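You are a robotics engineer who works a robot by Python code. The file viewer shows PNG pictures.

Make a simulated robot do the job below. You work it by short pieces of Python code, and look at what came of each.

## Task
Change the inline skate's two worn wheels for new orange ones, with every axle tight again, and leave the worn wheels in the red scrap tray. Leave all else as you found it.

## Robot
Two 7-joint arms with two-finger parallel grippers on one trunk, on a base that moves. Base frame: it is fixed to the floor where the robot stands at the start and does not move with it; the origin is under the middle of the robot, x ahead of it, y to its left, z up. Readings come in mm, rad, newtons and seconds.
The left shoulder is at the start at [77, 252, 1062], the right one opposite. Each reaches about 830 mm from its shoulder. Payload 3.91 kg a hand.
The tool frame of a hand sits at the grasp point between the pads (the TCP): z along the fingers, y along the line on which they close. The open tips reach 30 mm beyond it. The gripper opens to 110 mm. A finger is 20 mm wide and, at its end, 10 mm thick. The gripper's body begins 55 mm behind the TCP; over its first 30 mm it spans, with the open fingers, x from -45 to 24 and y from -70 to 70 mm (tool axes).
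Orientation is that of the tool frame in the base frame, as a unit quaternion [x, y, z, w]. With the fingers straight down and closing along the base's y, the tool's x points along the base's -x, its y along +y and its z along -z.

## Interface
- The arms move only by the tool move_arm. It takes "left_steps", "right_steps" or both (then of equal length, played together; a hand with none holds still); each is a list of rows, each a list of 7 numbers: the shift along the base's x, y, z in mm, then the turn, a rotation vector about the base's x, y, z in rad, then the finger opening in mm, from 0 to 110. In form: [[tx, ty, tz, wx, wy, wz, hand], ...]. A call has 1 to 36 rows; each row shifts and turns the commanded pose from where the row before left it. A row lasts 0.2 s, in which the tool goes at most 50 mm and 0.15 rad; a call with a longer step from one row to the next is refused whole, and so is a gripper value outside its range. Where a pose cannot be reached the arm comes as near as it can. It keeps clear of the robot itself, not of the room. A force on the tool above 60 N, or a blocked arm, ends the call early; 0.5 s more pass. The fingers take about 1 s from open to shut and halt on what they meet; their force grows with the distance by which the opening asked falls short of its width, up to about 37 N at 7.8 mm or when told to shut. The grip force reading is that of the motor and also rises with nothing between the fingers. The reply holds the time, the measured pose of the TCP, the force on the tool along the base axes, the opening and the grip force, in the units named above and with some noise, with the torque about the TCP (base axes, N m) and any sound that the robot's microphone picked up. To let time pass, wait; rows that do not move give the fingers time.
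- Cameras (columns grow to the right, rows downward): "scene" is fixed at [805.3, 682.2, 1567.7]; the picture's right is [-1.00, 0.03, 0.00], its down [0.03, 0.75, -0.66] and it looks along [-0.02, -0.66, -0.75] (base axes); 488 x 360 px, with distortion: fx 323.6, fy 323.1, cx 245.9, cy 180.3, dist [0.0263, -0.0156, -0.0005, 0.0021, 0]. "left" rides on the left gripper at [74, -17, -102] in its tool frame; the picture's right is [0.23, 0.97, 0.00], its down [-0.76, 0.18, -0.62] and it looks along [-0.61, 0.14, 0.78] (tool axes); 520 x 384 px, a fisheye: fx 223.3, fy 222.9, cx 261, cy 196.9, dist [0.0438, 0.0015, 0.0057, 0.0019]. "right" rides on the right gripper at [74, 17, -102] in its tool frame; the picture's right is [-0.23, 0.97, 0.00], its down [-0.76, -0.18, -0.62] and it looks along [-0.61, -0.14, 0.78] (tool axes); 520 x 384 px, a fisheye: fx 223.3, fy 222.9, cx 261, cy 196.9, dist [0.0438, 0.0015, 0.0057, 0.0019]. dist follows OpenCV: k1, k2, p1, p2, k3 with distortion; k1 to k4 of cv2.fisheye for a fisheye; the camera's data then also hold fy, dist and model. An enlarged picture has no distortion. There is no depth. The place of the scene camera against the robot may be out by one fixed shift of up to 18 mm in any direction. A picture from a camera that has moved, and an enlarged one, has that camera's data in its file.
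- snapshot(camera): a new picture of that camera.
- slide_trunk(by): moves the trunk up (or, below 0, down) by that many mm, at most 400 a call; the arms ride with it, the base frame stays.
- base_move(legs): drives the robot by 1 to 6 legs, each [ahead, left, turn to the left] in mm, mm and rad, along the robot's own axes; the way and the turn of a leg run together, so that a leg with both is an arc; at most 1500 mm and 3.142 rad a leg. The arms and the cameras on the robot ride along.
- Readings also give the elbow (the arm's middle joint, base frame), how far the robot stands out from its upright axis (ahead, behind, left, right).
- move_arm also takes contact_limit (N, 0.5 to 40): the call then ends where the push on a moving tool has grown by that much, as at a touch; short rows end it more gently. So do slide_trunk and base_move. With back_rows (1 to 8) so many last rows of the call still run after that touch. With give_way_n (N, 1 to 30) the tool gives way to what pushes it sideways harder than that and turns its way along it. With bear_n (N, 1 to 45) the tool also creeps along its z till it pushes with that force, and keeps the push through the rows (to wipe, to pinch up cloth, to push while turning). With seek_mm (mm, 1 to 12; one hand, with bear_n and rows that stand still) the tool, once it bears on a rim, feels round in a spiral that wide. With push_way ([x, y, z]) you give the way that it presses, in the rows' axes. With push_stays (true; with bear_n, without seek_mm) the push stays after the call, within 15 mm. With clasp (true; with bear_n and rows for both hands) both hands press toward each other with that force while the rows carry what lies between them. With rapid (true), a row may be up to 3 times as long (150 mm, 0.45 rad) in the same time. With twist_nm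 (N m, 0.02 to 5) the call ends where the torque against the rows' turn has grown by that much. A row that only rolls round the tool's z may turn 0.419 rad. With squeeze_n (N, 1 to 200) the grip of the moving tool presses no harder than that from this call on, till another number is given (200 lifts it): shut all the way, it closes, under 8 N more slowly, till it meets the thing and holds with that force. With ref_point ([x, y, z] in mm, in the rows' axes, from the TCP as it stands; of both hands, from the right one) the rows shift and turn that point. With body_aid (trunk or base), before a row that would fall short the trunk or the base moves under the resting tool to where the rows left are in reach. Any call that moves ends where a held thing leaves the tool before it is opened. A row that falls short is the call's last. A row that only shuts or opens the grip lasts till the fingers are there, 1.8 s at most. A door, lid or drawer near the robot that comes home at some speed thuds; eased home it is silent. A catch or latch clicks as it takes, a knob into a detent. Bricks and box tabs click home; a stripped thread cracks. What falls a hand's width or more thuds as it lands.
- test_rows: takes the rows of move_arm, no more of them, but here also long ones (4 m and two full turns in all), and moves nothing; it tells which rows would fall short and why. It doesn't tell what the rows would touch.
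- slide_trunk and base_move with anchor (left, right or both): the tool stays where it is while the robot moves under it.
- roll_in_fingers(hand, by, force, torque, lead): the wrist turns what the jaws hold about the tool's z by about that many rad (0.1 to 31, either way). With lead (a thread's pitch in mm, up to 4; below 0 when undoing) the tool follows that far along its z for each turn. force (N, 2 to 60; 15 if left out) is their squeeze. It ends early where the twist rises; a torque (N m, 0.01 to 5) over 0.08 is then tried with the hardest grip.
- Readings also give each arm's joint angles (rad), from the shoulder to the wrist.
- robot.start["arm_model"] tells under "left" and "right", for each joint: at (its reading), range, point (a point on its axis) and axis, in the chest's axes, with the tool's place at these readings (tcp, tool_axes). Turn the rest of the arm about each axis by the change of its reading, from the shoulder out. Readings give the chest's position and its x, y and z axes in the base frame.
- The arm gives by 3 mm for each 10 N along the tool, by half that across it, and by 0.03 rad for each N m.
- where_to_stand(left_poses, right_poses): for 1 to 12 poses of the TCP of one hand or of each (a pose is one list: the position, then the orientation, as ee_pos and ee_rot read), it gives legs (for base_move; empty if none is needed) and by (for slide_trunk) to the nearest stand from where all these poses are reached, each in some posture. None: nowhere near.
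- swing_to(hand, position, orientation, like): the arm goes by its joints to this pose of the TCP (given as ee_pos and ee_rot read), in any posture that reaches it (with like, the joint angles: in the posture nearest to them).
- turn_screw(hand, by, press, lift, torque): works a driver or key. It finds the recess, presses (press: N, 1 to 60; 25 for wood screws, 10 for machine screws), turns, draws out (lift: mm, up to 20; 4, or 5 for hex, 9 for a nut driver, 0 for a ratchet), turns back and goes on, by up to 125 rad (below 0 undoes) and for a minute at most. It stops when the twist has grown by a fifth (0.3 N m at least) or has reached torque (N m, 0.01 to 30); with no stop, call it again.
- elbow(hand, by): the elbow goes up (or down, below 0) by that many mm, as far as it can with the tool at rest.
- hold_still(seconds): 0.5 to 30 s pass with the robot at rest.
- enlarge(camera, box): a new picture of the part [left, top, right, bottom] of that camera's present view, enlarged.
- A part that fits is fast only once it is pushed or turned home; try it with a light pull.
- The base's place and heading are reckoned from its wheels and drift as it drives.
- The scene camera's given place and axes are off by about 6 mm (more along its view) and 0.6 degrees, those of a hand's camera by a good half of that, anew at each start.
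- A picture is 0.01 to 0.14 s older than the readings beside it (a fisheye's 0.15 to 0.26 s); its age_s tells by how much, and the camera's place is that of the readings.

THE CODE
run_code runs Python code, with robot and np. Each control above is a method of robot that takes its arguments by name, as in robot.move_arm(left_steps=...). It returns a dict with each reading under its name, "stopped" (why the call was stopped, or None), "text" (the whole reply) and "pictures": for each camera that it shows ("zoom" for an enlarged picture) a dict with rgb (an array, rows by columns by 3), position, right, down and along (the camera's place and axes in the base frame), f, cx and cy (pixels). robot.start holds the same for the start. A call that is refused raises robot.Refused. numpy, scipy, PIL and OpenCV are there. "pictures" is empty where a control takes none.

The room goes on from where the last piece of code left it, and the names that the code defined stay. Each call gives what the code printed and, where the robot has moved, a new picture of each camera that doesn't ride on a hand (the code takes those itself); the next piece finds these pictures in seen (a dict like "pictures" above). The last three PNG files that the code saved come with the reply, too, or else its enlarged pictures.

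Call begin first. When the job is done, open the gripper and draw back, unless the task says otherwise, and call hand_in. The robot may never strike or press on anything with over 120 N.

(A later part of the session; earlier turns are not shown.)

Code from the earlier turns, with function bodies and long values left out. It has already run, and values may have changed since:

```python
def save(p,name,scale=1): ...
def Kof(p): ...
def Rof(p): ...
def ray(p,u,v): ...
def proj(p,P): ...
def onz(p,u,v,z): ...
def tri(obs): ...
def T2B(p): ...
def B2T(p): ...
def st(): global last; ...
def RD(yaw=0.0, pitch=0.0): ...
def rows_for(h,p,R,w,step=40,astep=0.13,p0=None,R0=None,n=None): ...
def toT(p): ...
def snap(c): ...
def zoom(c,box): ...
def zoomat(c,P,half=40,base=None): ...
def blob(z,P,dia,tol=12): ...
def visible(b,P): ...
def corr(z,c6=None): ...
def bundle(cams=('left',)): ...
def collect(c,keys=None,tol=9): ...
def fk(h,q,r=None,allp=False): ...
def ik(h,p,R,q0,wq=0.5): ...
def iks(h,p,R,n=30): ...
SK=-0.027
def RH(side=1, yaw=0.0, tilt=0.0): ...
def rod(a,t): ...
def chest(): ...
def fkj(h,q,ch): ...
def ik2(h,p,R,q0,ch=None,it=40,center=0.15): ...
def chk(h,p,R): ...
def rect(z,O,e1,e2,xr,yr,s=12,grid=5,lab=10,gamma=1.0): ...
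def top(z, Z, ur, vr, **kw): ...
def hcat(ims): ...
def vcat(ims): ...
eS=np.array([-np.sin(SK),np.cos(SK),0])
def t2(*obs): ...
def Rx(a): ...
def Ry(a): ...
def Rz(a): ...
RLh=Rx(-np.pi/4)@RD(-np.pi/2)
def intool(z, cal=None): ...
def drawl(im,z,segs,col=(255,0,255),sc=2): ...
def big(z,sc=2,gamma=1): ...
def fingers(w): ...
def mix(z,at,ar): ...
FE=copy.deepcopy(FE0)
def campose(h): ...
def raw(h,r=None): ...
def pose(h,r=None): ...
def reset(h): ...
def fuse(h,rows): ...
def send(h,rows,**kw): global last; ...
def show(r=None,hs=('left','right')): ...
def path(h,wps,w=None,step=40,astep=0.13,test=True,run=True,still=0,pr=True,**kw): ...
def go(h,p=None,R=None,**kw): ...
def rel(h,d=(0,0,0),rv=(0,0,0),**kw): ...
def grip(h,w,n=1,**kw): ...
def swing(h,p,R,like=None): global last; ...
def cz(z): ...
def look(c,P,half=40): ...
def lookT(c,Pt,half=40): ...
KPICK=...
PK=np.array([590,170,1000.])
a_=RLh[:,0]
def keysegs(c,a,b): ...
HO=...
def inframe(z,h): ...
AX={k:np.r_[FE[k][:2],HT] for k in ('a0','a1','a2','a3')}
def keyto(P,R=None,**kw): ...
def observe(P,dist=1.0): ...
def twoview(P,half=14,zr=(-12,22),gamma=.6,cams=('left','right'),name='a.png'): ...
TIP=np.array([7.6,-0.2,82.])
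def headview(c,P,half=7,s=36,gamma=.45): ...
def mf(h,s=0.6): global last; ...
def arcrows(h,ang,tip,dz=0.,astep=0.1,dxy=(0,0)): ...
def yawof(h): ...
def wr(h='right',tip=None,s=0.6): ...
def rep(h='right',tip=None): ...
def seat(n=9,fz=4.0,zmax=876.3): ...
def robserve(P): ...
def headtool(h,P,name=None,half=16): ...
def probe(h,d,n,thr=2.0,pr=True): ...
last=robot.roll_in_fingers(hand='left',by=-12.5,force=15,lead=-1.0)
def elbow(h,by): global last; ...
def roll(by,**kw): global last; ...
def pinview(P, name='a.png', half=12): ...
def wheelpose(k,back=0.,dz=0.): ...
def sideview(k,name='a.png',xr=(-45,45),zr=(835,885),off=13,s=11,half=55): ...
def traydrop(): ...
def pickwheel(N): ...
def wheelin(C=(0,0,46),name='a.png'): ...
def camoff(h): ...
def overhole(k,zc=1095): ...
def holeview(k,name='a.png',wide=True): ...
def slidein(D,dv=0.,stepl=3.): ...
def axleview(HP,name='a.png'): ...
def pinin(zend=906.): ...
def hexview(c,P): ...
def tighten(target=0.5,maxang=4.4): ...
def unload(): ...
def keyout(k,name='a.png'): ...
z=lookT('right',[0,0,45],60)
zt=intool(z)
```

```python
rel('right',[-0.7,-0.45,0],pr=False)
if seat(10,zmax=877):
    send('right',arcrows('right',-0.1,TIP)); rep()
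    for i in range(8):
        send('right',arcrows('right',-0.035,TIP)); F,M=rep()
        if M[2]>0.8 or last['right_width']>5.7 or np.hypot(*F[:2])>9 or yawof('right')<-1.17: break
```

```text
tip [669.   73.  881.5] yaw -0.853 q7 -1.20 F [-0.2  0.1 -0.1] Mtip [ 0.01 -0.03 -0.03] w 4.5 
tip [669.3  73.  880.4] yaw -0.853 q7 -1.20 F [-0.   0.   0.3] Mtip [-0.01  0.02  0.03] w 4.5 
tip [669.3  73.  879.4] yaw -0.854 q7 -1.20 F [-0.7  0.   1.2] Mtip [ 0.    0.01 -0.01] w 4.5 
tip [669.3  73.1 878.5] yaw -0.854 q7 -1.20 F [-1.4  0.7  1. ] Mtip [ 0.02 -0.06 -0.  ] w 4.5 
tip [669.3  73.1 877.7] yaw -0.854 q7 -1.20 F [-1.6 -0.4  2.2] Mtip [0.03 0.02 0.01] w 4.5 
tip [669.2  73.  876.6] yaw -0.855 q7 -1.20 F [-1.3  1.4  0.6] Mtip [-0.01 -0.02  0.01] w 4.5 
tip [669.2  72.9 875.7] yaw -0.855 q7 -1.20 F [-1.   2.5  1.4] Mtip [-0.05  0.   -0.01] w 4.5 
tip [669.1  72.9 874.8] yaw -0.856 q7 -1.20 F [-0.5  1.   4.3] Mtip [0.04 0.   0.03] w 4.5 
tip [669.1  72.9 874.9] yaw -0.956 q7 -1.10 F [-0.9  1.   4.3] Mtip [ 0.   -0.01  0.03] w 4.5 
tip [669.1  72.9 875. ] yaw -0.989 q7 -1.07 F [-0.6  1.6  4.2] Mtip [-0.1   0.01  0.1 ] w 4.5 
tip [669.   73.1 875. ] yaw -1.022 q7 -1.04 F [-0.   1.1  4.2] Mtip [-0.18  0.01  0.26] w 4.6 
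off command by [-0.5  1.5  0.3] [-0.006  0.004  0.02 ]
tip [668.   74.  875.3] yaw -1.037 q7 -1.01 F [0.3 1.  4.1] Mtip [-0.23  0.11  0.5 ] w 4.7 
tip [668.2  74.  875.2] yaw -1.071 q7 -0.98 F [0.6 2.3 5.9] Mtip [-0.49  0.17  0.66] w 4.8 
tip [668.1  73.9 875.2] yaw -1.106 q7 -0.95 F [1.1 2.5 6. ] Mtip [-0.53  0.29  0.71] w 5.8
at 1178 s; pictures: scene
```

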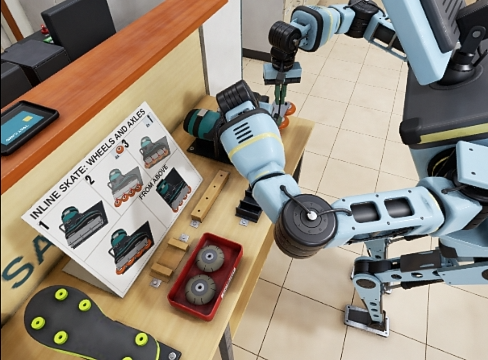

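```python
unload(); keyout('a1','b.png')
observe(AX['a3'])
keyto(AX['a2']+[0,0,30],RD(-0.3),pr=False); keyto(AX['a3']+[0.4,-0.3,14],RD(0.21),pr=False); keyto(AX['a3']+[0.4,-0.3,3],RD(0.21),step=3); st()
zs=twoview(AX['a3'],name='a.png')
```

```text
tip [668.2  73.9 875.3] yaw -1.068 q7 -0.98 F [-0.3  0.5  4.4] Mtip [-0.16  0.14  0.58] w 5.1 
tip [668.3  73.9 875.3] yaw -1.032 q7 -1.02 F [-1.3  2.3  5.2] Mtip [-0.23  0.02  0.37] w 4.3 
tip [668.2  73.8 875.3] yaw -0.994 q7 -1.04 F [0.3 0.7 5.8] Mtip [-0.15  0.06  0.16] w 4.2 
off command by [-1.  -1.1  0.1] [ 0.007 -0.006 -0.022]
tip [667.8  73.4 875.4] yaw -0.976 q7 -1.08 F [0.2 0.8 5.8] Mtip [-0.05  0.02 -0.02] w 4.2 
tip [668.8  73.5 876. ] yaw -0.935 q7 -1.12 F [-0.6  0.6  4.2] Mtip [-0.01  0.03  0.02] w 4.2 
tip [668.9  73.1 880.9] yaw -0.934 q7 -1.12 F [ 0.  -0.1 -0.6] Mtip [ 0.   -0.01 -0.02] w 4.2 
right p [681.  234.7 965. ] d [ 0.1 -0.8  0.3] x [-0.978 -0.209 -0.001] z [ 0.001  0.    -1.   ] F [-0.6 -1.1  0.5] M [-0.02  0.    0.  ] w 4.2 g 37.1 q [ 2.3  -0.05 -1.55  1.06 -1.43  1.66 -2.23]
left image right = [-1.   -0.03  0.  ] view down 27 deg
right image right = [-0.01 -1.    0.  ] view down 69 deg
at 1192 s; pictures: scene, b.png, a.png
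```

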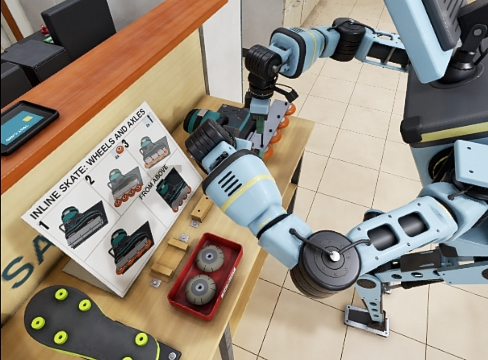

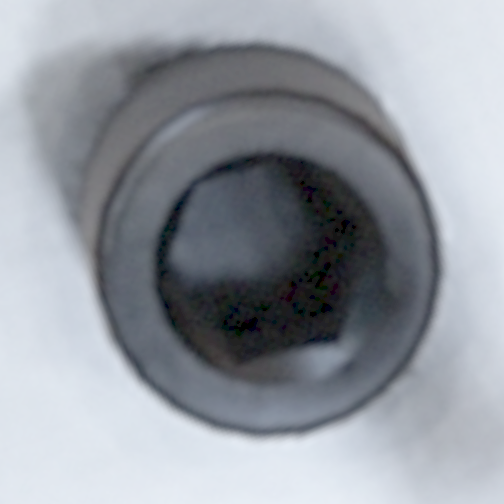

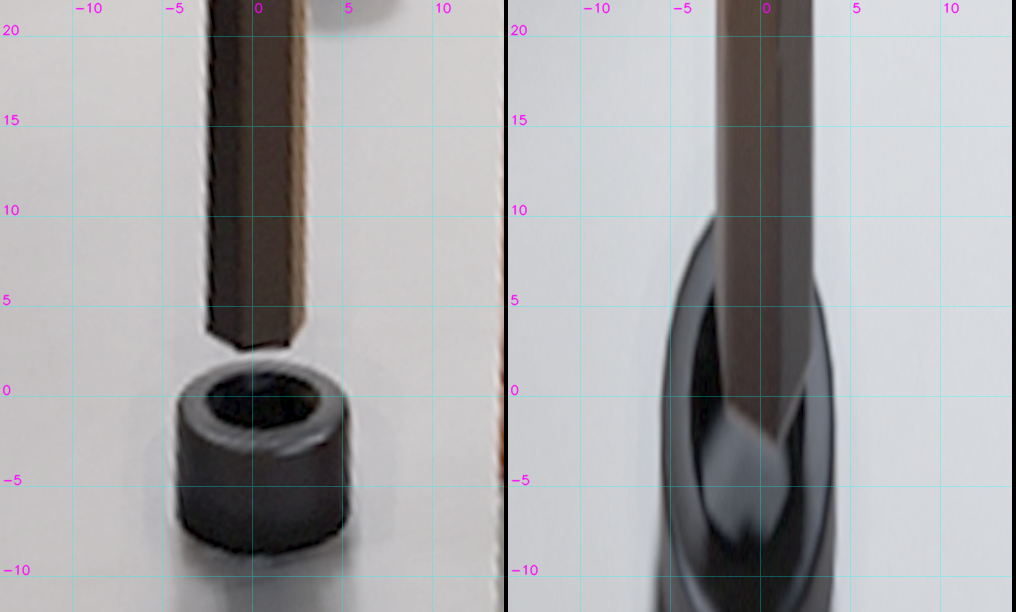

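```python
rel('right',[-0.35,0.9,0],pr=False)
if seat(10,zmax=877): print(tighten(0.64))
```

```text
tip [673.5 233.7 882.2] yaw 0.211 q7 -2.23 F [ 0.  -0.1 -0.4] Mtip [ 0.03 -0.04  0.01] w 4.2 
tip [673.5 233.6 881.1] yaw 0.211 q7 -2.23 F [ 0.1 -0.2 -0.1] Mtip [ 0.03  0.03 -0.03] w 4.2 
tip [673.6 233.5 879.9] yaw 0.211 q7 -2.23 F [-0.1 -0.  -0.3] Mtip [-0.01 -0.02  0.04] w 4.2 
tip [673.7 233.5 878.8] yaw 0.212 q7 -2.23 F [ 0.1 -0.   0. ] Mtip [-0.03 -0.02 -0.  ] w 4.2 
tip [673.6 233.4 877.7] yaw 0.212 q7 -2.23 F [-0.2 -0.2 -0.4] Mtip [-0.01  0.02  0.03] w 4.2 
tip [673.6 233.4 876.8] yaw 0.212 q7 -2.23 F [ 0.2  0.3 -0.3] Mtip [-0.05  0.01  0.  ] w 4.2 
tip [673.7 233.4 875.8] yaw 0.212 q7 -2.23 F [-0.3  0.3  0.4] Mtip [-0.03 -0.04  0.  ] w 4.2 
tip [673.7 233.5 874.8] yaw 0.212 q7 -2.23 F [ 0.6 -0.7  2.8] Mtip [-0.03  0.02  0.  ] w 4.2 
tip [673.7 233.5 874. ] yaw 0.212 q7 -2.23 F [ 0.5 -0.   4.2] Mtip [-0.04  0.03  0.03] w 4.2 
0.20 tip [673.7 233.3 874.2] yaw 0.014 q7 -2.03 F [ 0.3 -1.6  4.5] Mtip [ 0.07 -0.06  0.17] w 4.2 
0.26 tip [673.8 233.3 874.4] yaw -0.045 q7 -1.98 F [ 0.4 -1.   4.2] Mtip [-0.08  0.02  0.22] w 4.2 
0.32 tip [673.9 233.2 874.6] yaw -0.104 q7 -1.91 F [ 0.8 -0.9  4.2] Mtip [0.01 0.03 0.24] w 4.3 
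0.38 tip [673.9 233.  874.8] yaw -0.163 q7 -1.85 F [ 0.5 -0.8  4.3] Mtip [-0.04  0.02  0.32] w 4.3 
0.44 tip [673.9 232.9 875. ] yaw -0.221 q7 -1.80 F [ 0.8 -0.7  4.3] Mtip [-0.07  0.02  0.36] w 4.3 
0.48 tip [673.8 232.9 875. ] yaw -0.260 q7 -1.76 F [1.3 0.2 4.4] Mtip [-0.19  0.03  0.45] w 4.3 
0.52 tip [673.8 232.8 875. ] yaw -0.299 q7 -1.72 F [ 0.5 -0.9  4. ] Mtip [-0.11 -0.07  0.44] w 4.6 
0.56 tip [673.8 232.7 875.1] yaw -0.337 q7 -1.69 F [ 0.9 -0.8  4. ] Mtip [-0.17 -0.04  0.49] w 4.6 
0.60 tip [673.8 232.7 875.2] yaw -0.377 q7 -1.64 F [ 0.7 -0.7  3.8] Mtip [-0.15 -0.02  0.47] w 4.6 
0.64 tip [673.8 232.7 875.2] yaw -0.415 q7 -1.61 F [ 0.8 -0.7  3.8] Mtip [-0.2  -0.06  0.58] w 4.7 
0.68 tip [673.8 232.7 875.3] yaw -0.453 q7 -1.58 F [ 0.6 -0.3  4. ] Mtip [-0.3   0.04  0.65] w 5.2 
(0.6800000000000002, np.float64(0.649387102966769))
at 1214 s; pictures: scene
```

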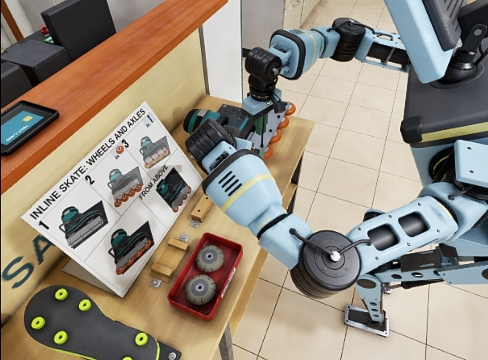

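```python
send('right',arcrows('right',-0.03,TIP)); rep()
unload(); keyout('a3','b.png')
observe(AX['a2'])
keyto(AX['a2']+[0.4,-0.3,16],RD(SK),pr=False); keyto(AX['a2']+[0.4,-0.3,3],RD(SK),step=3); st()
zs=twoview(AX['a2'],name='a.png')
```

```text
tip [673.8 232.7 875.4] yaw -0.481 q7 -1.54 F [-0.3 -0.8  3.8] Mtip [-0.3  -0.03  0.69] w 5.9 
tip [673.8 232.6 875.4] yaw -0.441 q7 -1.58 F [-0.1 -1.   4. ] Mtip [-0.22  0.02  0.59] w 5.0 
tip [673.7 232.5 875.5] yaw -0.401 q7 -1.61 F [1.7 0.6 3.9] Mtip [-0.23  0.19  0.51] w 4.6 
tip [673.6 232.3 875.5] yaw -0.363 q7 -1.64 F [ 0.9 -0.1  3.9] Mtip [-0.07  0.02  0.22] w 4.7 
tip [673.6 232.2 875.6] yaw -0.326 q7 -1.67 F [0.4 0.  3.6] Mtip [-0.03  0.01  0.02] w 4.6 
off command by [-0.5  0.5  1.5] [ 0.003 -0.001 -0.021]
tip [673.2 233.1 877.1] yaw -0.306 q7 -1.71 F [ 1.1 -1.   2.6] Mtip [-0.01 -0.01  0.01] w 4.6 
tip [674.  233.9 881.5] yaw -0.305 q7 -1.71 F [ 0.1 -0.2 -0.2] Mtip [ 0.04  0.01 -0.01] w 4.6 
right p [679.2 153.3 964.8] d [-0.4 -0.2 -1.2] x [-1.     0.027 -0.   ] z [ 0.    -0.001 -1.   ] F [-0.1  0.1 -0.7] M [ 0.01  0.01 -0.02] w 4.6 g 37.2 q [ 2.29  0.19 -1.54  1.31 -1.44  1.67 -1.98]
left image right = [-1.   -0.03  0.  ] view down 27 deg
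right image right = [-0.26 -0.97  0.  ] view down 69 deg
at 1229 s; pictures: scene, b.png, a.png
```

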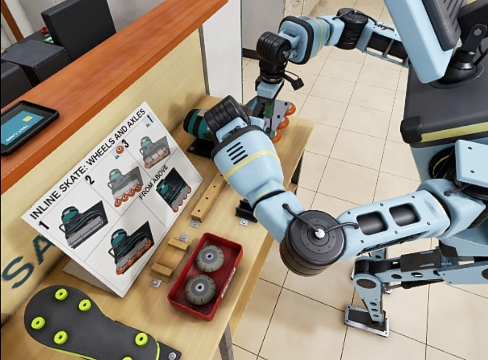

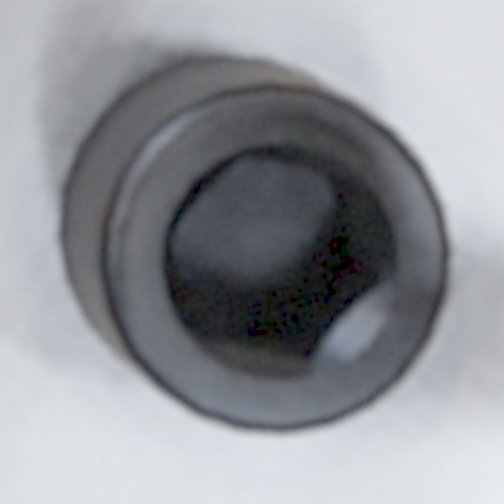

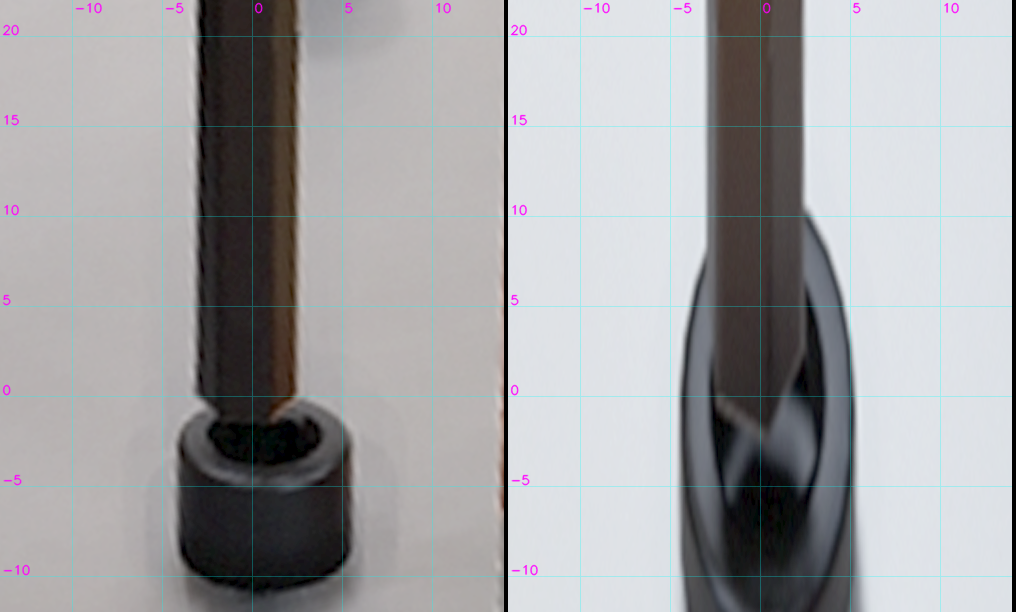

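```python
def checktight():
    for i in range(14):
        send('right',arcrows('right',-0.04,TIP)); F,M=rep()
        if M[2]>0.56 or last['right_width']>5.4 or np.hypot(*F[:2])>9: break
rel('right',[-0.85,-0.4,0],pr=False)
if seat(10,zmax=877): checktight()
```

```text
tip [670.9 152.8 881.6] yaw -0.027 q7 -1.97 F [-0.2 -0.1 -0.1] Mtip [ 0.01 -0.01 -0.  ] w 4.6 
tip [671.1 152.8 880.5] yaw -0.027 q7 -1.97 F [ 0.2  0.1 -0.1] Mtip [0.02 0.01 0.02] w 4.6 
tip [671.  152.9 879.3] yaw -0.027 q7 -1.97 F [ 0.1 -0.3 -0.2] Mtip [-0.02  0.02 -0.01] w 4.6 
tip [671.  153.  878.3] yaw -0.027 q7 -1.97 F [ 0.2 -0.5 -0.4] Mtip [0.06 0.   0.03] w 4.6 
tip [671.3 152.8 877.2] yaw -0.027 q7 -1.97 F [-0.2  0.1 -0.2] Mtip [-0.01  0.02 -0.05] w 4.6 
tip [671.5 152.7 876.2] yaw -0.027 q7 -1.97 F [-0.1 -0.  -0.1] Mtip [ 0.01 -0.    0.01] w 4.6 
tip [671.4 152.7 875.3] yaw -0.027 q7 -1.97 F [-0.   0.1  0.7] Mtip [0.   0.04 0.  ] w 4.6 
tip [671.3 152.8 874.5] yaw -0.027 q7 -1.97 F [-0.1 -0.2  2.6] Mtip [ 0.03 -0.02 -0.03] w 4.6 
tip [671.2 152.8 873.8] yaw -0.027 q7 -1.97 F [ 0.3 -0.   4.5] Mtip [-0.01  0.02  0.04] w 4.6 
tip [671.1 152.9 874. ] yaw -0.066 q7 -1.94 F [-0.1 -0.4  4.3] Mtip [ 0.03 -0.01  0.02] w 4.6 
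tip [671.  153.  874.2] yaw -0.105 q7 -1.90 F [ 0.1 -0.4  4.4] Mtip [-0.03 -0.02  0.05] w 4.6 
tip [671.  152.9 874.6] yaw -0.144 q7 -1.86 F [-0.3  0.3  5.8] Mtip [ 0.01 -0.02  0.02] w 4.6 
tip [671.  152.8 874.9] yaw -0.183 q7 -1.82 F [-0.3  0.3  6.2] Mtip [-0.04 -0.1   0.16] w 4.6 
tip [671.1 152.8 875.2] yaw -0.221 q7 -1.79 F [-1.1 -0.9  6.2] Mtip [-0.03 -0.23  0.43] w 4.8 
off command by [ 0.3 -0.3  1.7] [-0.002  0.002  0.021]
tip [671.3 152.1 876.9] yaw -0.241 q7 -1.76 F [0.1 1.  7.2] Mtip [-0.3  -0.17  0.64] w 4.8
at 1245 s; pictures: scene
```

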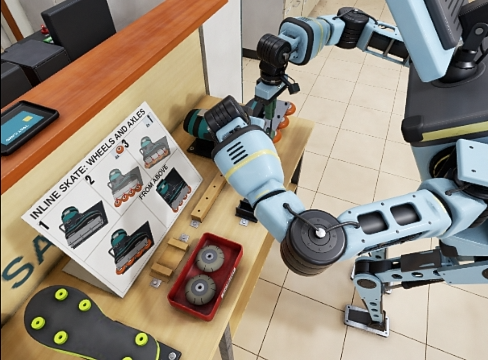

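```python
unload(); keyout('a2','b.png')
keyto(AX['a1']+[0,0,25],RD(SK),pr=False); keyto(AX['a0']+[0.4,-0.5,16],RD(SK),pr=False)
observe(AX['a0']+[0,30,0])
keyto(AX['a0']+[0.4,-0.5,3],RD(SK),step=3); st()
zs=twoview(AX['a0'],name='a.png')
```

```text
tip [671.2 152.1 876.9] yaw -0.207 q7 -1.79 F [0.8 1.5 6.9] Mtip [-0.24 -0.03  0.45] w 4.6 
tip [671.3 152.2 876.9] yaw -0.173 q7 -1.82 F [1.5 0.3 7.1] Mtip [-0.03  0.03  0.17] w 4.5 
tip [671.2 152.2 876.9] yaw -0.136 q7 -1.86 F [0.6 0.1 4.9] Mtip [-0.02  0.01  0.  ] w 4.6 
tip [671.2 152.3 876.9] yaw -0.099 q7 -1.89 F [ 1.2 -0.1  5.1] Mtip [ 0.03  0.03 -0.01] w 4.6 
tip [671.1 152.3 882.2] yaw -0.101 q7 -1.89 F [0.4 0.2 0.2] Mtip [-0.02 -0.    0.03] w 4.6 
right p [674.7  -6.4 965. ] d [-0.6  0.1 -0.3] x [-1.     0.028  0.001] z [-0.001 -0.001 -1.   ] F [0.5 0.  0.5] M [0.01 0.   0.02] w 4.6 g 37.3 q [ 2.29  0.6  -1.51  1.58 -1.44  1.73 -2.12]
left image right = [-1.   -0.03  0.  ] view down 25 deg
right image right = [-0.26 -0.96  0.  ] view down 69 deg
at 1258 s; pictures: scene, b.png, a.png
```

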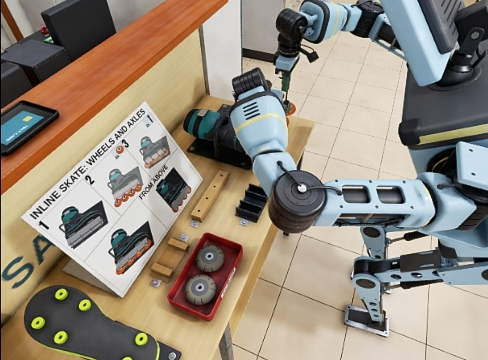

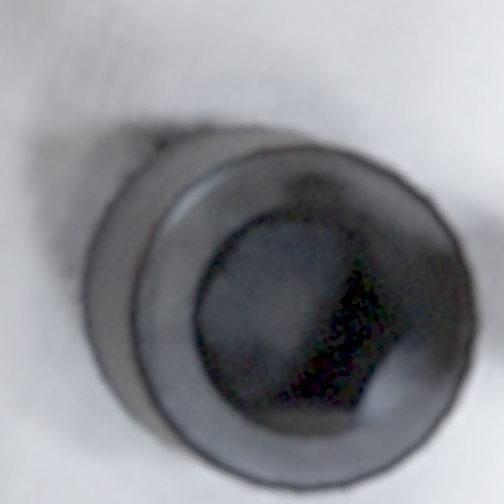

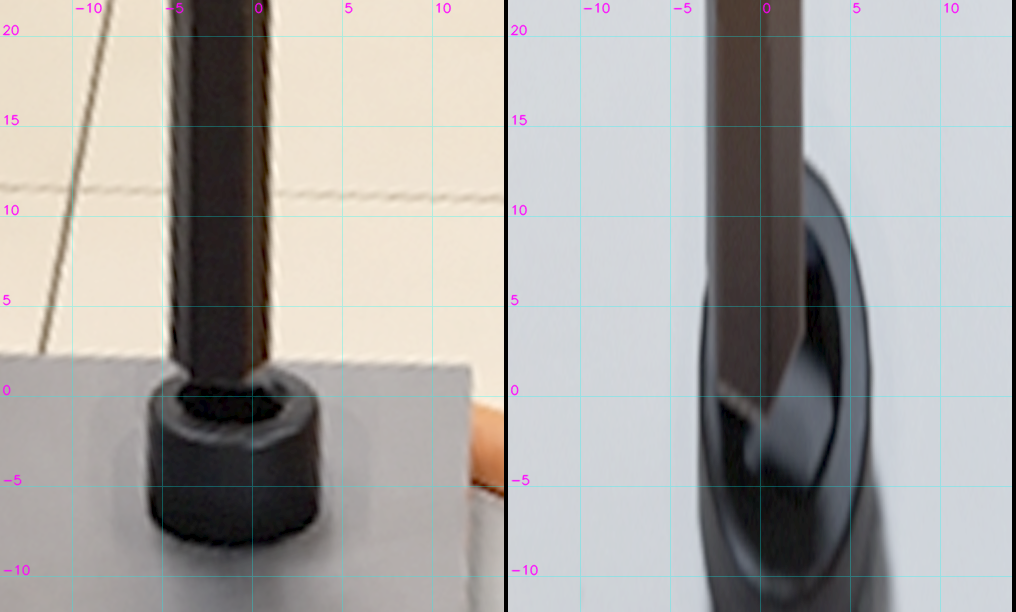

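```python
rel('right',[-0.7,-1.35,0],pr=False)
if seat(10,zmax=877): 
    checktight(); unload()
keyout('a0','b.png'); show()
```

```text
tip [666.7  -7.5 881.8] yaw -0.028 q7 -2.12 F [ 0.   0.1 -0.1] Mtip [ 0.01 -0.03  0.05] w 4.6 
tip [666.8  -7.3 880.6] yaw -0.029 q7 -2.12 F [ 0.3  0.2 -0.2] Mtip [-0.03 -0.01  0.  ] w 4.6 
tip [667.   -7.1 879.5] yaw -0.029 q7 -2.12 F [0.2 0.2 0.5] Mtip [-0.01  0.02  0.  ] w 4.6 
tip [667.   -7.2 878.2] yaw -0.029 q7 -2.12 F [ 0.4 -0.6 -0.1] Mtip [ 0.    0.06 -0.02] w 4.6 
tip [667.1  -7.2 877.2] yaw -0.030 q7 -2.12 F [-0.2 -0.3 -0.4] Mtip [ 0.01 -0.03  0.02] w 4.6 
tip [667.1  -7.2 875.9] yaw -0.030 q7 -2.12 F [-1.  -0.   0.2] Mtip [-0.04  0.09 -0.01] w 4.6 
tip [667.1  -7.2 875.2] yaw -0.030 q7 -2.12 F [-0.5 -0.1  2.6] Mtip [-0.05 -0.03 -0.  ] w 4.6 
tip [667.1  -7.1 874.7] yaw -0.029 q7 -2.12 F [-0.2 -0.   4.2] Mtip [-0.03 -0.04 -0.01] w 4.6 
tip [667.  -7. 875.] yaw -0.068 q7 -2.09 F [-0.7  0.4  3.6] Mtip [-0.01 -0.01  0.  ] w 4.6 
tip [667.   -6.9 875.1] yaw -0.108 q7 -2.05 F [-0.7  1.   3.7] Mtip [-0.04  0.    0.02] w 4.6 
tip [667.   -6.8 875.1] yaw -0.148 q7 -2.00 F [-0.6  1.1  4.3] Mtip [-0.01  0.05  0.09] w 4.6 
tip [667.   -6.7 875.1] yaw -0.186 q7 -1.98 F [-2.   0.7  4.1] Mtip [-0.12 -0.11  0.22] w 4.6 
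tip [666.9  -6.7 875.3] yaw -0.224 q7 -1.94 F [-3.2  0.2  4.2] Mtip [-0.13 -0.26  0.45] w 4.5 
off command by [-1.1  0.4  1.3] [-0.003 -0.005  0.021]
tip [666.1  -6.7 876.6] yaw -0.243 q7 -1.90 F [-0.8  0.3  4.2] Mtip [-0.22 -0.04  0.59] w 4.7 
tip [666.9  -6.7 876.3] yaw -0.211 q7 -1.93 F [0.4 0.6 4.5] Mtip [-0.12  0.01  0.38] w 4.4 
tip [667.1  -6.7 876.1] yaw -0.175 q7 -1.97 F [-0.4  1.4  3.8] Mtip [-0.05 -0.    0.15] w 4.3 
tip [667.2  -6.6 876.1] yaw -0.137 q7 -2.01 F [-0.5  1.2  4.5] Mtip [-0.01  0.01  0.04] w 4.6 
tip [667.2  -6.7 876.1] yaw -0.099 q7 -2.05 F [-0.7  1.7  4.3] Mtip [-0.03 -0.    0.  ] w 4.6 
tip [667.1  -6.8 881.8] yaw -0.100 q7 -2.05 F [ 0.1 -0.1 -0.4] Mtip [-0.01  0.02  0.02] w 4.6 
left p [ 676.9  194.  1009.9] d [-0.8 -0.8 -0.2] x [-0.     0.707 -0.707] z [ 0.    -0.707 -0.707] F [-1.  -0.3  0. ] M [-0.01 -0.01 -0.01] w 109.8 g 0.1 q [ 2.19  0.53 -1.4   1.55  2.04 -1.1  -0.61]
right p [692.7  -9.5 971.2] d [ 0.3 -1.2 -1.4] x [-0.995  0.102 -0.   ] z [ 0.     0.001 -1.   ] F [ 0.5  0.4 -0.3] M [ 0.   -0.05  0.03] w 4.6 g 37.0 q [ 2.29  0.58 -1.5   1.49 -1.46  1.74 -2.1 ]
at 1282 s; pictures: scene, b.png
```

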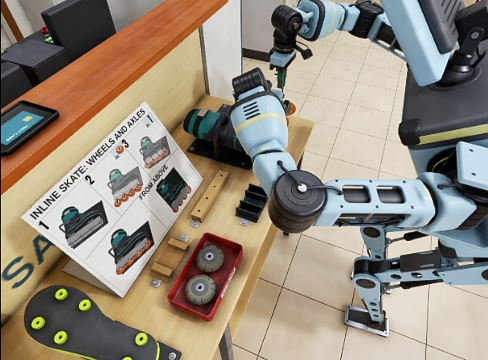

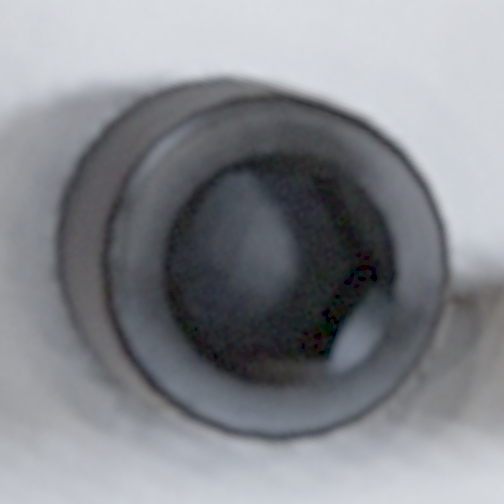

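```python
rel('right',[0,0,40],pr=False)
go('left',HO[0][0]-90*RLh[:,2],HO[0][1],w=24,still=2)
path('right',[([610,60,1040],RD()),(HO[1][0]-30*a_,HO[1][1]),(HO[1][0],HO[1][1])],step=20)
go('left',HO[0][0]-28*RLh[:,2],HO[0][1],step=10); st()
z=lookT('left',[0,0,45],60); zt=intool(z); im=big(z,gamma=.7)
drawl(im,zt,keysegs(np.array([-57,0,49.]),np.array([1.,0,0]),np.array([0,1.,0]))); save(im,'a.png')
z=lookT('right',[0,0,50],60); save(z,'b.png',2)
```

```text
left p [ 589.9  289.  1038.2] d [1.3 0.8 0.1] x [-0.     0.707 -0.707] z [-0.    -0.707 -0.707] F [-1.1  0.4 -0.2] M [ 0.01 -0.01 -0.01] w 65.4 g 0.4 q [ 2.18  0.89 -1.3   1.93  2.1  -1.16 -0.54]
right p [594.1 178.1 992.7] d [-0.2 -0.4 -0.3] x [-1.     0.002 -0.002] z [ 0.003  0.707 -0.707] F [-0.1 -0.8 -1.3] M [-0.01  0.01  0.02] w 4.6 g 37.1 q [ 2.09  0.59 -1.31  1.9  -1.33  1.04 -1.85]
left p [589.7 244.8 994.5] d [-0.1 -1.1  0.4] x [-0.     0.707 -0.707] z [-0.001 -0.707 -0.707] F [-0.2  0.4 -0.1] M [-0.01 -0.    0.  ] w 23.5 g 0.2 q [ 2.12  0.8  -1.36  1.97  1.97 -1.04 -0.46]
at 1291 s; pictures: scene, a.png, b.png
```

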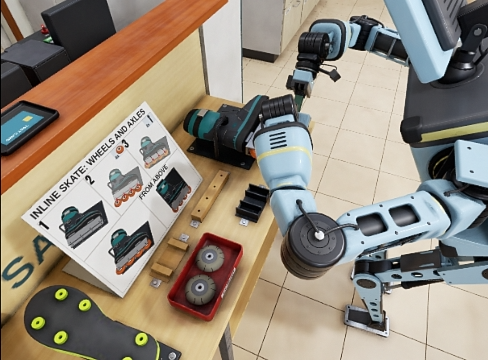

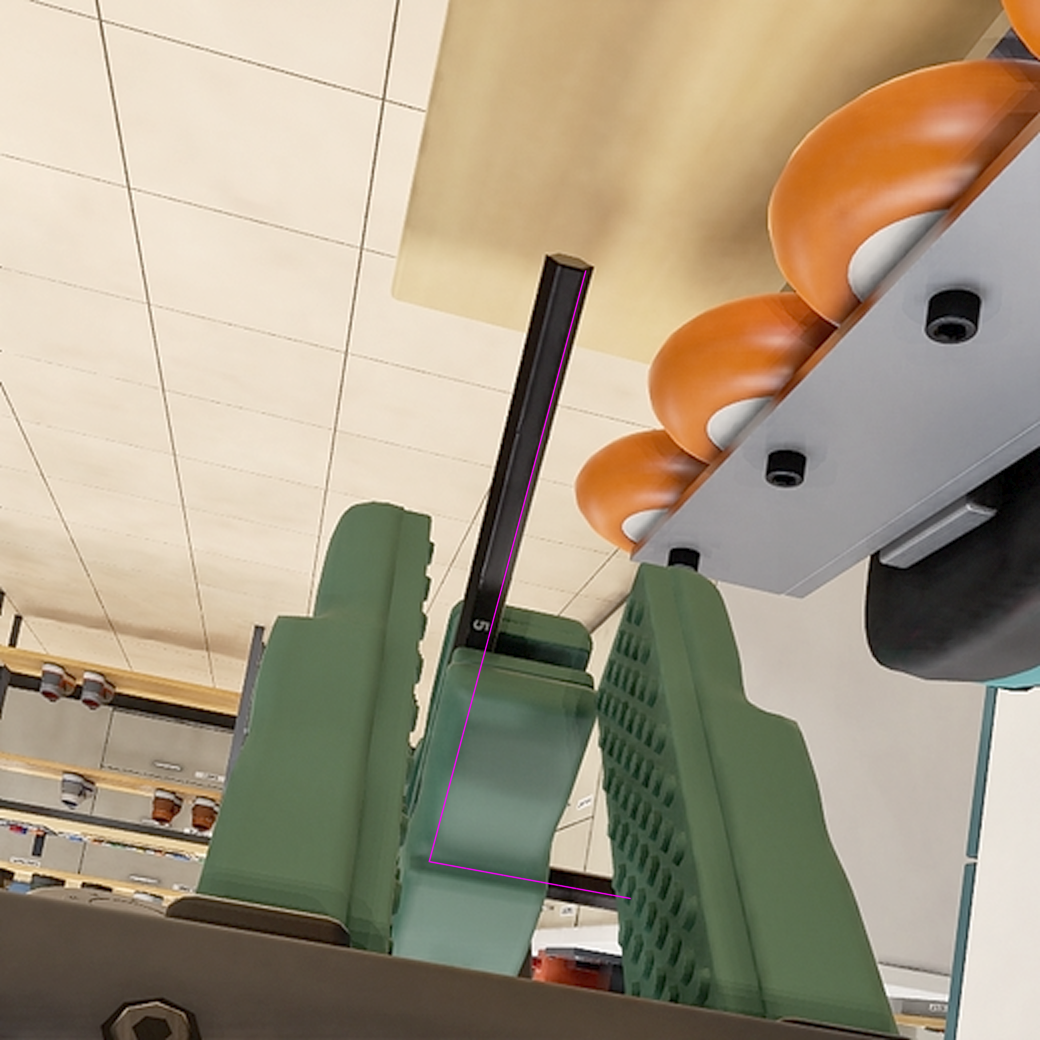

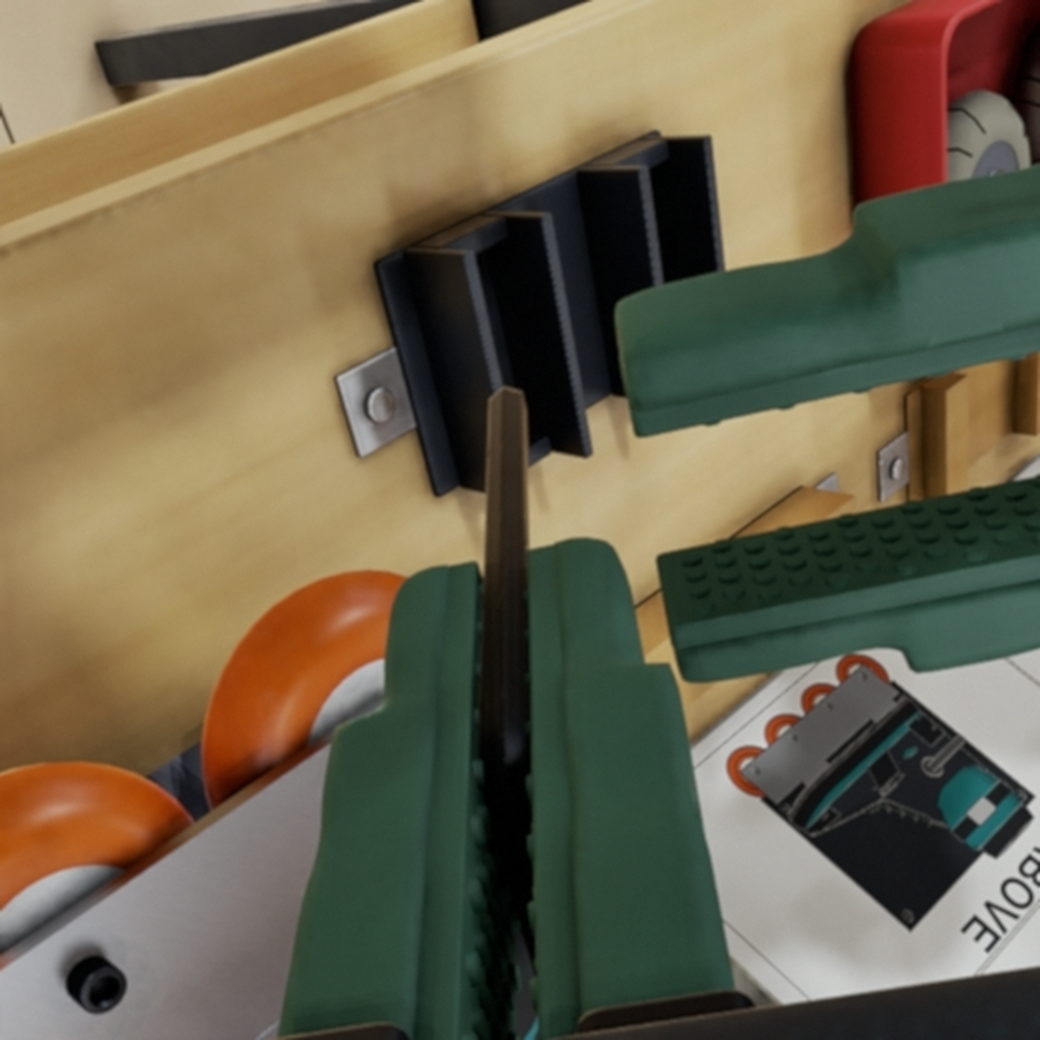

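```python
ok=go('left',HO[0][0]+[-1.7,0,0],HO[0][1],step=4,contact_limit=4)
assert ok
grip('left',0,n=2,squeeze_n=200); show(hs=('right',))
if 2.5<last['left_width']<6.5:
    grip('right',24,n=2)
    rel('right',-55*a_,step=8); st()
    z=look('right',PK+30*a_,55); p,R=pose('left'); kc=p+R@[-57,0,21]
    save(drawl(big(z),z,keysegs(kc,R[:,0],R[:,1])),'a.png')
    z=lookT('left',[0,0,20],60); zt=intool(z); save(drawl(big(z,gamma=.7),zt,keysegs(np.array([-57,0,21.]),np.array([1.,0,0]),np.array([0,1.,0]))),'b.png')
```

```text
left p [588.  225.  974.7] d [-0.1 -1.4  0.6] x [-0.     0.707 -0.707] z [-0.    -0.707 -0.707] F [ 0.1 -0.5  0.1] M [-0.01 -0.01  0.02] w 23.5 g 0.0 q [ 2.09  0.75 -1.39  1.97  1.9  -1.   -0.43]
left p [588.  225.  974.7] d [-0.7 -1.  -0.7] x [-0.     0.707 -0.707] z [-0.    -0.707 -0.707] F [-2.4  0.3  0.4] M [-0.04  0.05  0.01] w 4.5 g 36.4 q [ 2.09  0.75 -1.39  1.97  1.91 -1.   -0.42]
right p [594.1 178.1 992.7] d [-0.3 -0.2 -0.6] x [-1.     0.002 -0.002] z [ 0.003  0.707 -0.707] F [ 2.8 -0.3 -0.3] M [ 0.01 -0.06 -0.13] w 4.6 g 37.1 q [ 2.08  0.59 -1.32  1.9  -1.34  1.03 -1.85]
right p [594.1 178.1 992.7] d [ 0.2  0.5 -0.3] x [-1.     0.002 -0.002] z [ 0.003  0.707 -0.707] F [-0.7  0.8  0.2] M [ 0.04 -0.01 -0.02] w 24.5 g 0.0 q [ 2.08  0.59 -1.32  1.91 -1.34  1.03 -1.85]
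right p [ 594.1  139.  1031.4] d [-0.1 -0.9 -1.4] x [-1.     0.002 -0.002] z [ 0.003  0.707 -0.707] F [-0.6 -0.2 -0.6] M [ 0.02  0.02 -0.02] w 24.5 g 0.1 q [ 2.11  0.68 -1.24  1.92 -1.23  1.13 -1.9 ]
at 1297 s; pictures: scene, a.png, b.png
```

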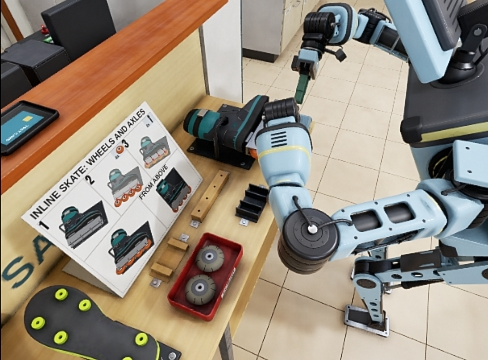

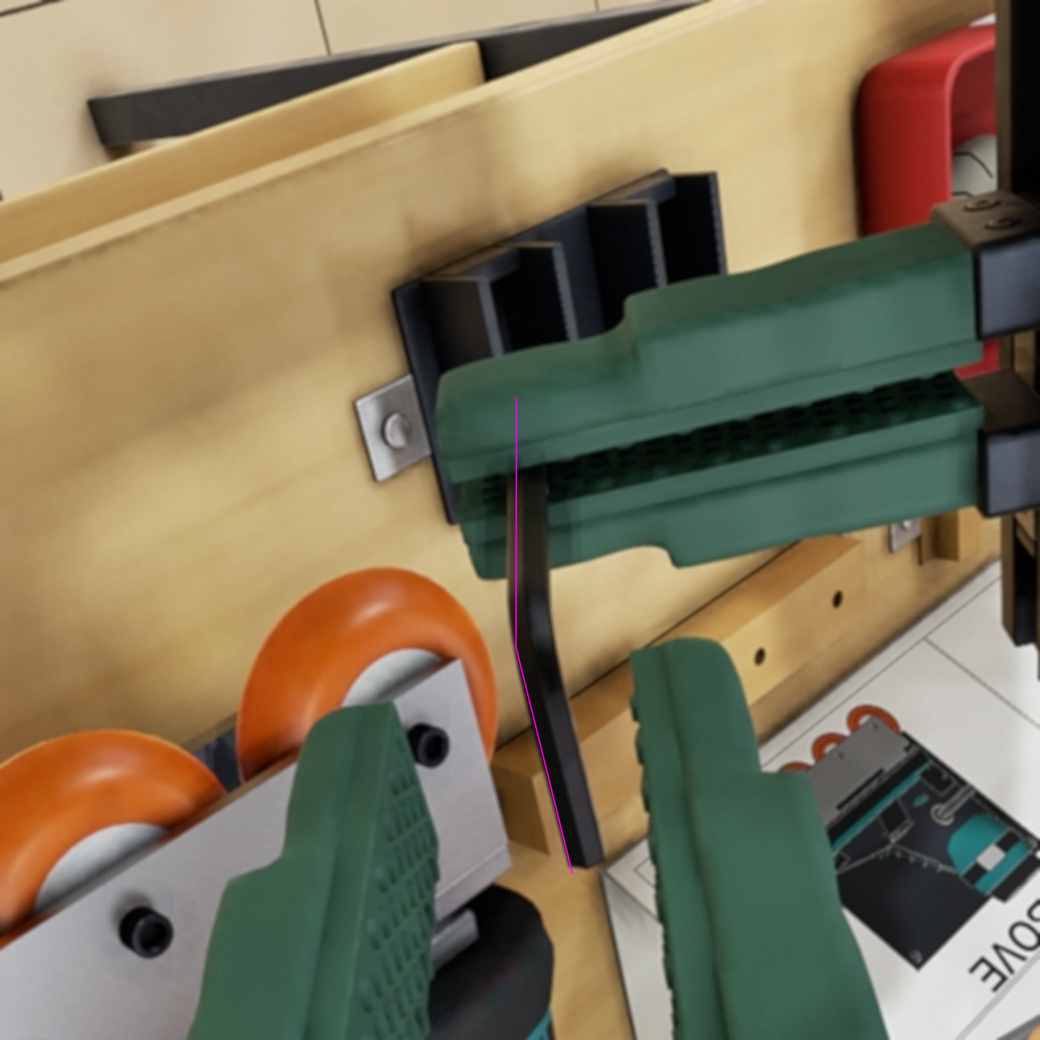

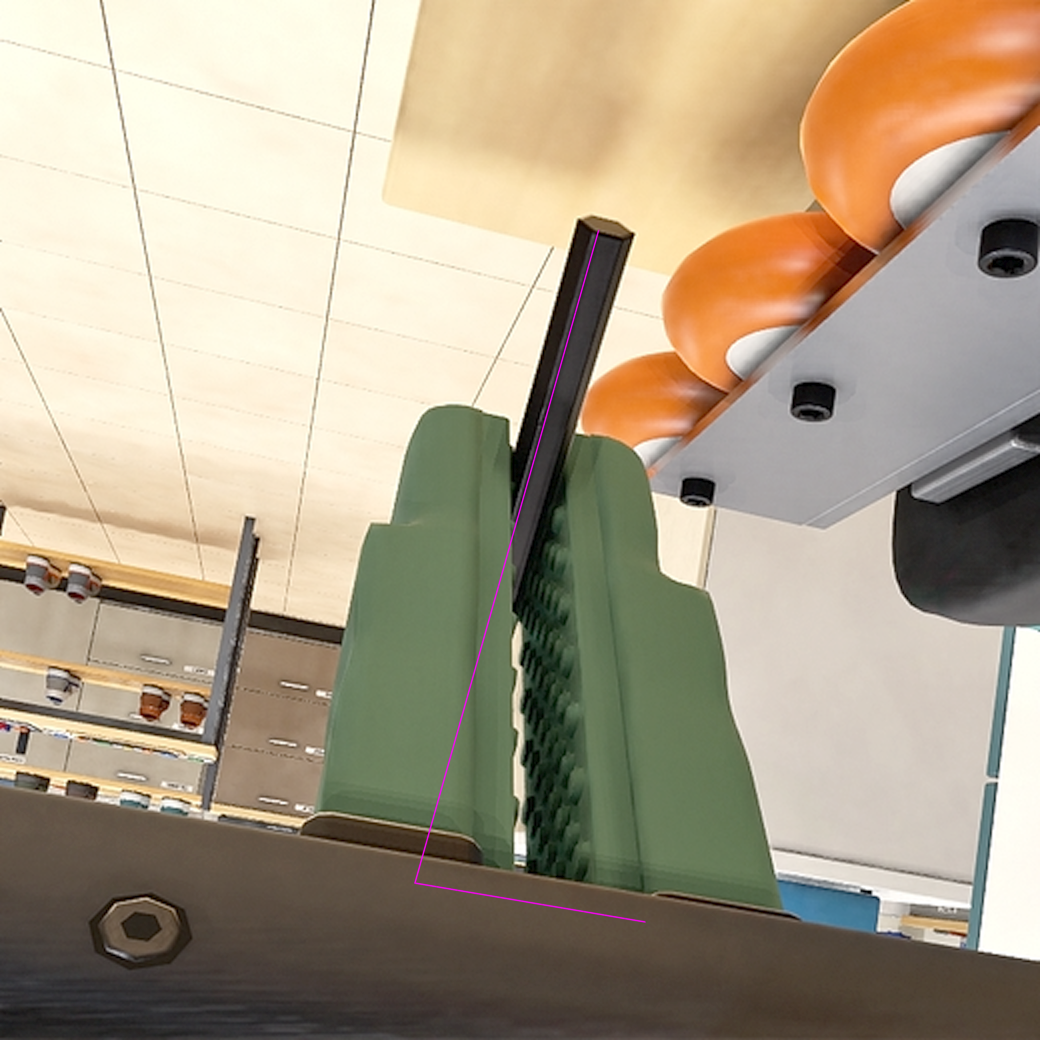

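```python
path('right',[([570,-40,1060],RD())],w=60,pr=False)
KP=KPICK[0]+[1.0,1.2,0]
path('left',[([620,400,1010],RD(-np.pi/2)),([720,600,960],KPICK[1]),(KP+[0,0,70],KPICK[1])],step=30)
go('left',KP+[0,0,25],KPICK[1],step=10,pr=False); go('left',KP+[0,0,4],KPICK[1],step=4,contact_limit=3); st()
save(lookT('left',[0,0,20],60),'a.png',2)
hit,F=probe('left',[0,0,-1],9,thr=1.5)
```

```text
left p [768.3 653.2 888.9] d [ 1.1 -0.4 -0.7] x [0.112 0.994 0.001] z [-0.003  0.001 -1.   ] F [-0.  -1.   0.6] M [ 0.   -0.01  0.01] w 4.5 g 36.5 q [ 2.16  0.7  -1.61  0.7   1.6  -1.58 -1.7 ]
left p [768.2 653.2 822.9] d [ 0.2 -0.7 -0.2] x [0.111 0.994 0.001] z [-0.003  0.002 -1.   ] F [-0.2  0.7  0. ] M [-0.01  0.02  0.  ] w 4.5 g 37.6 q [ 2.06  0.71 -1.58  0.72  1.58 -1.49 -1.68]
[768.2 652.9 821.7] [-0.2  0.2 -0.6]
[768.5 652.8 820.7] [ 0.1 -0.1  0.4]
[768.6 652.7 819.8] [ 0.1  0.1 -0.3]
[768.7 652.7 818.7] [ 0.2  0.3 -0.5]
[768.7 652.4 817.7] [ 0.2 -0.1 -0.3]
[768.7 652.2 816.9] [0.7 0.4 1.3]
[768.6 652.  816.1] [ 1.2 -0.1  4.2]
at 1314 s; pictures: scene, a.png
```

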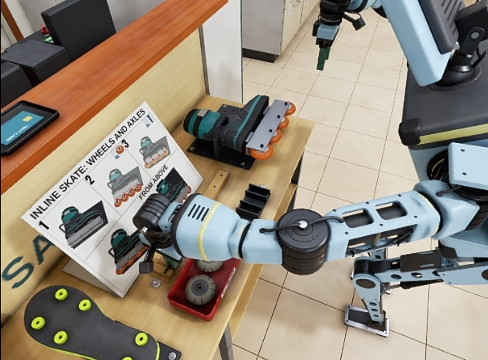

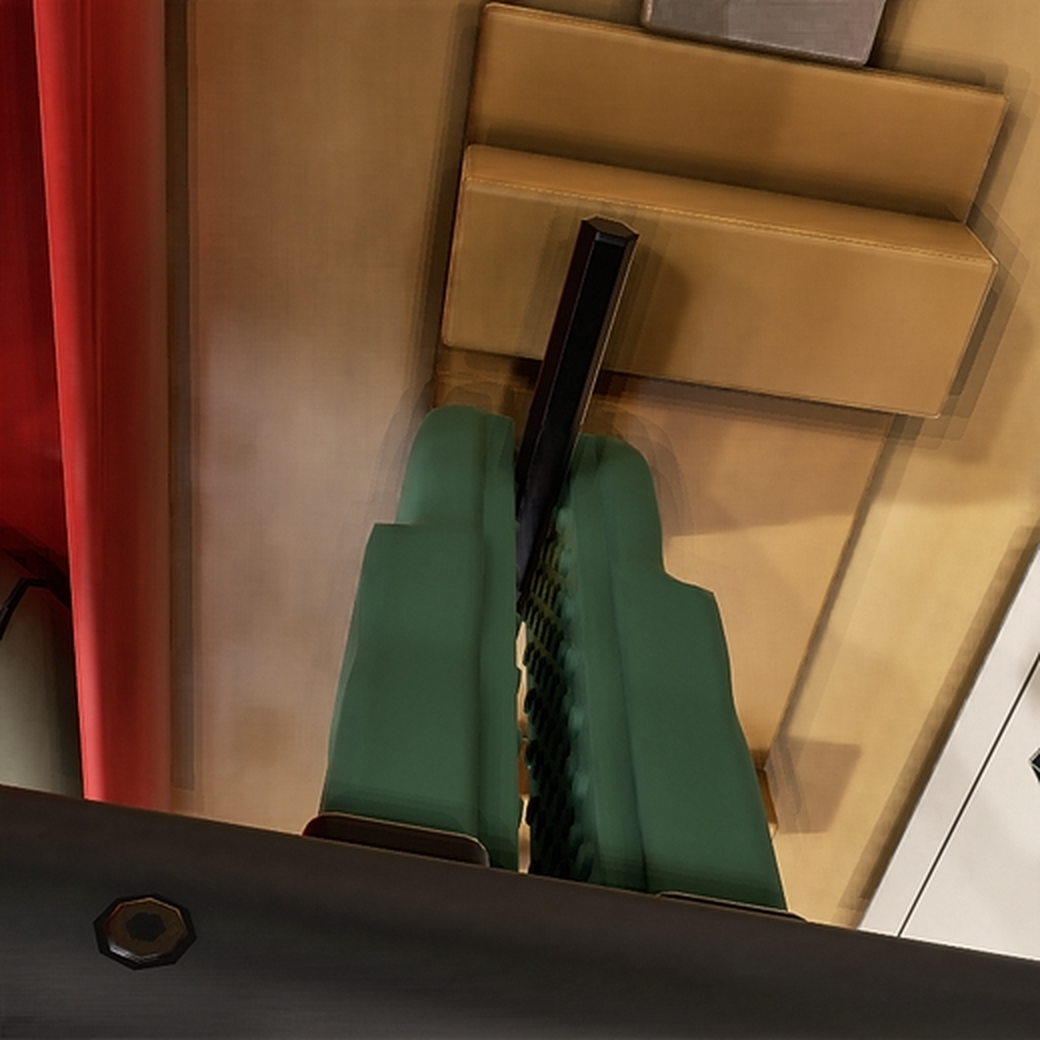

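```python
rel('left',[0,0,1.0],pr=False); grip('left',16,n=2)
rel('left',[0,0,30],step=5,pr=False); rel('left',[0,0,45],step=15,pr=False)
path('left',[([720,600,950],None),([700,610,950],RD())],w=110,pr=False); st()
b=cz(snap('left')); save(top(b,798,(590,830),(530,770),s=4,grid=0),'a.png')
path('left',[([640,400,990],RD()),([620,260,1000],RD()),([600,150,990],RH(1,-.4)),([550,150,930],RH(1,-.4)),([535,175,893],RH(1,-.4))],pr=False); st()
b=cz(snap('left')); ims=[]
for k in ['a0','a1','a2','a3']:
    z=cz(zoomat('left',FE[k]-[0,0,12],24,b)); ims.append(rect(z,[*FE[k][:2],0],eS,[0,0,1],(-14,14),(835,890),s=10,gamma=0.6))
save(hcat(ims),'b.png'); save(b,'c.png',2); show()
```

```text
left p [768.6 651.8 817.2] d [ 0.1 -1.3 -1.8] x [0.108 0.994 0.002] z [-0.004  0.002 -1.   ] F [-0.1  0.8  1. ] M [ 0.01  0.04 -0.03] w 15.7 g 0.2 q [ 2.05  0.71 -1.58  0.71  1.58 -1.48 -1.68]
left p [535.  174.7 893.1] d [ 0.4 -2.3  0.4] x [ 0.414  0.91  -0.   ] z [ 0.91  -0.414  0.   ] F [ 0.2 -0.5 -0.4] M [ 0.01  0.01 -0.01] w 109.9 g 0.0 q [ 2.17  0.15 -2.31  2.37 -0.37 -1.87  0.54]
right p [ 569.9  -40.3 1060.1] d [ 1.5 -0.8  0.7] x [-1.     0.001  0.001] z [-0.001  0.    -1.   ] F [ 0.5  0.6 -0.2] M [0.01 0.   0.  ] w 60.3 g 0.0 q [ 2.48  0.81 -1.45  1.9  -1.2   1.84 -1.97]
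at 1330 s; pictures: scene, a.png, b.png, c.png
```

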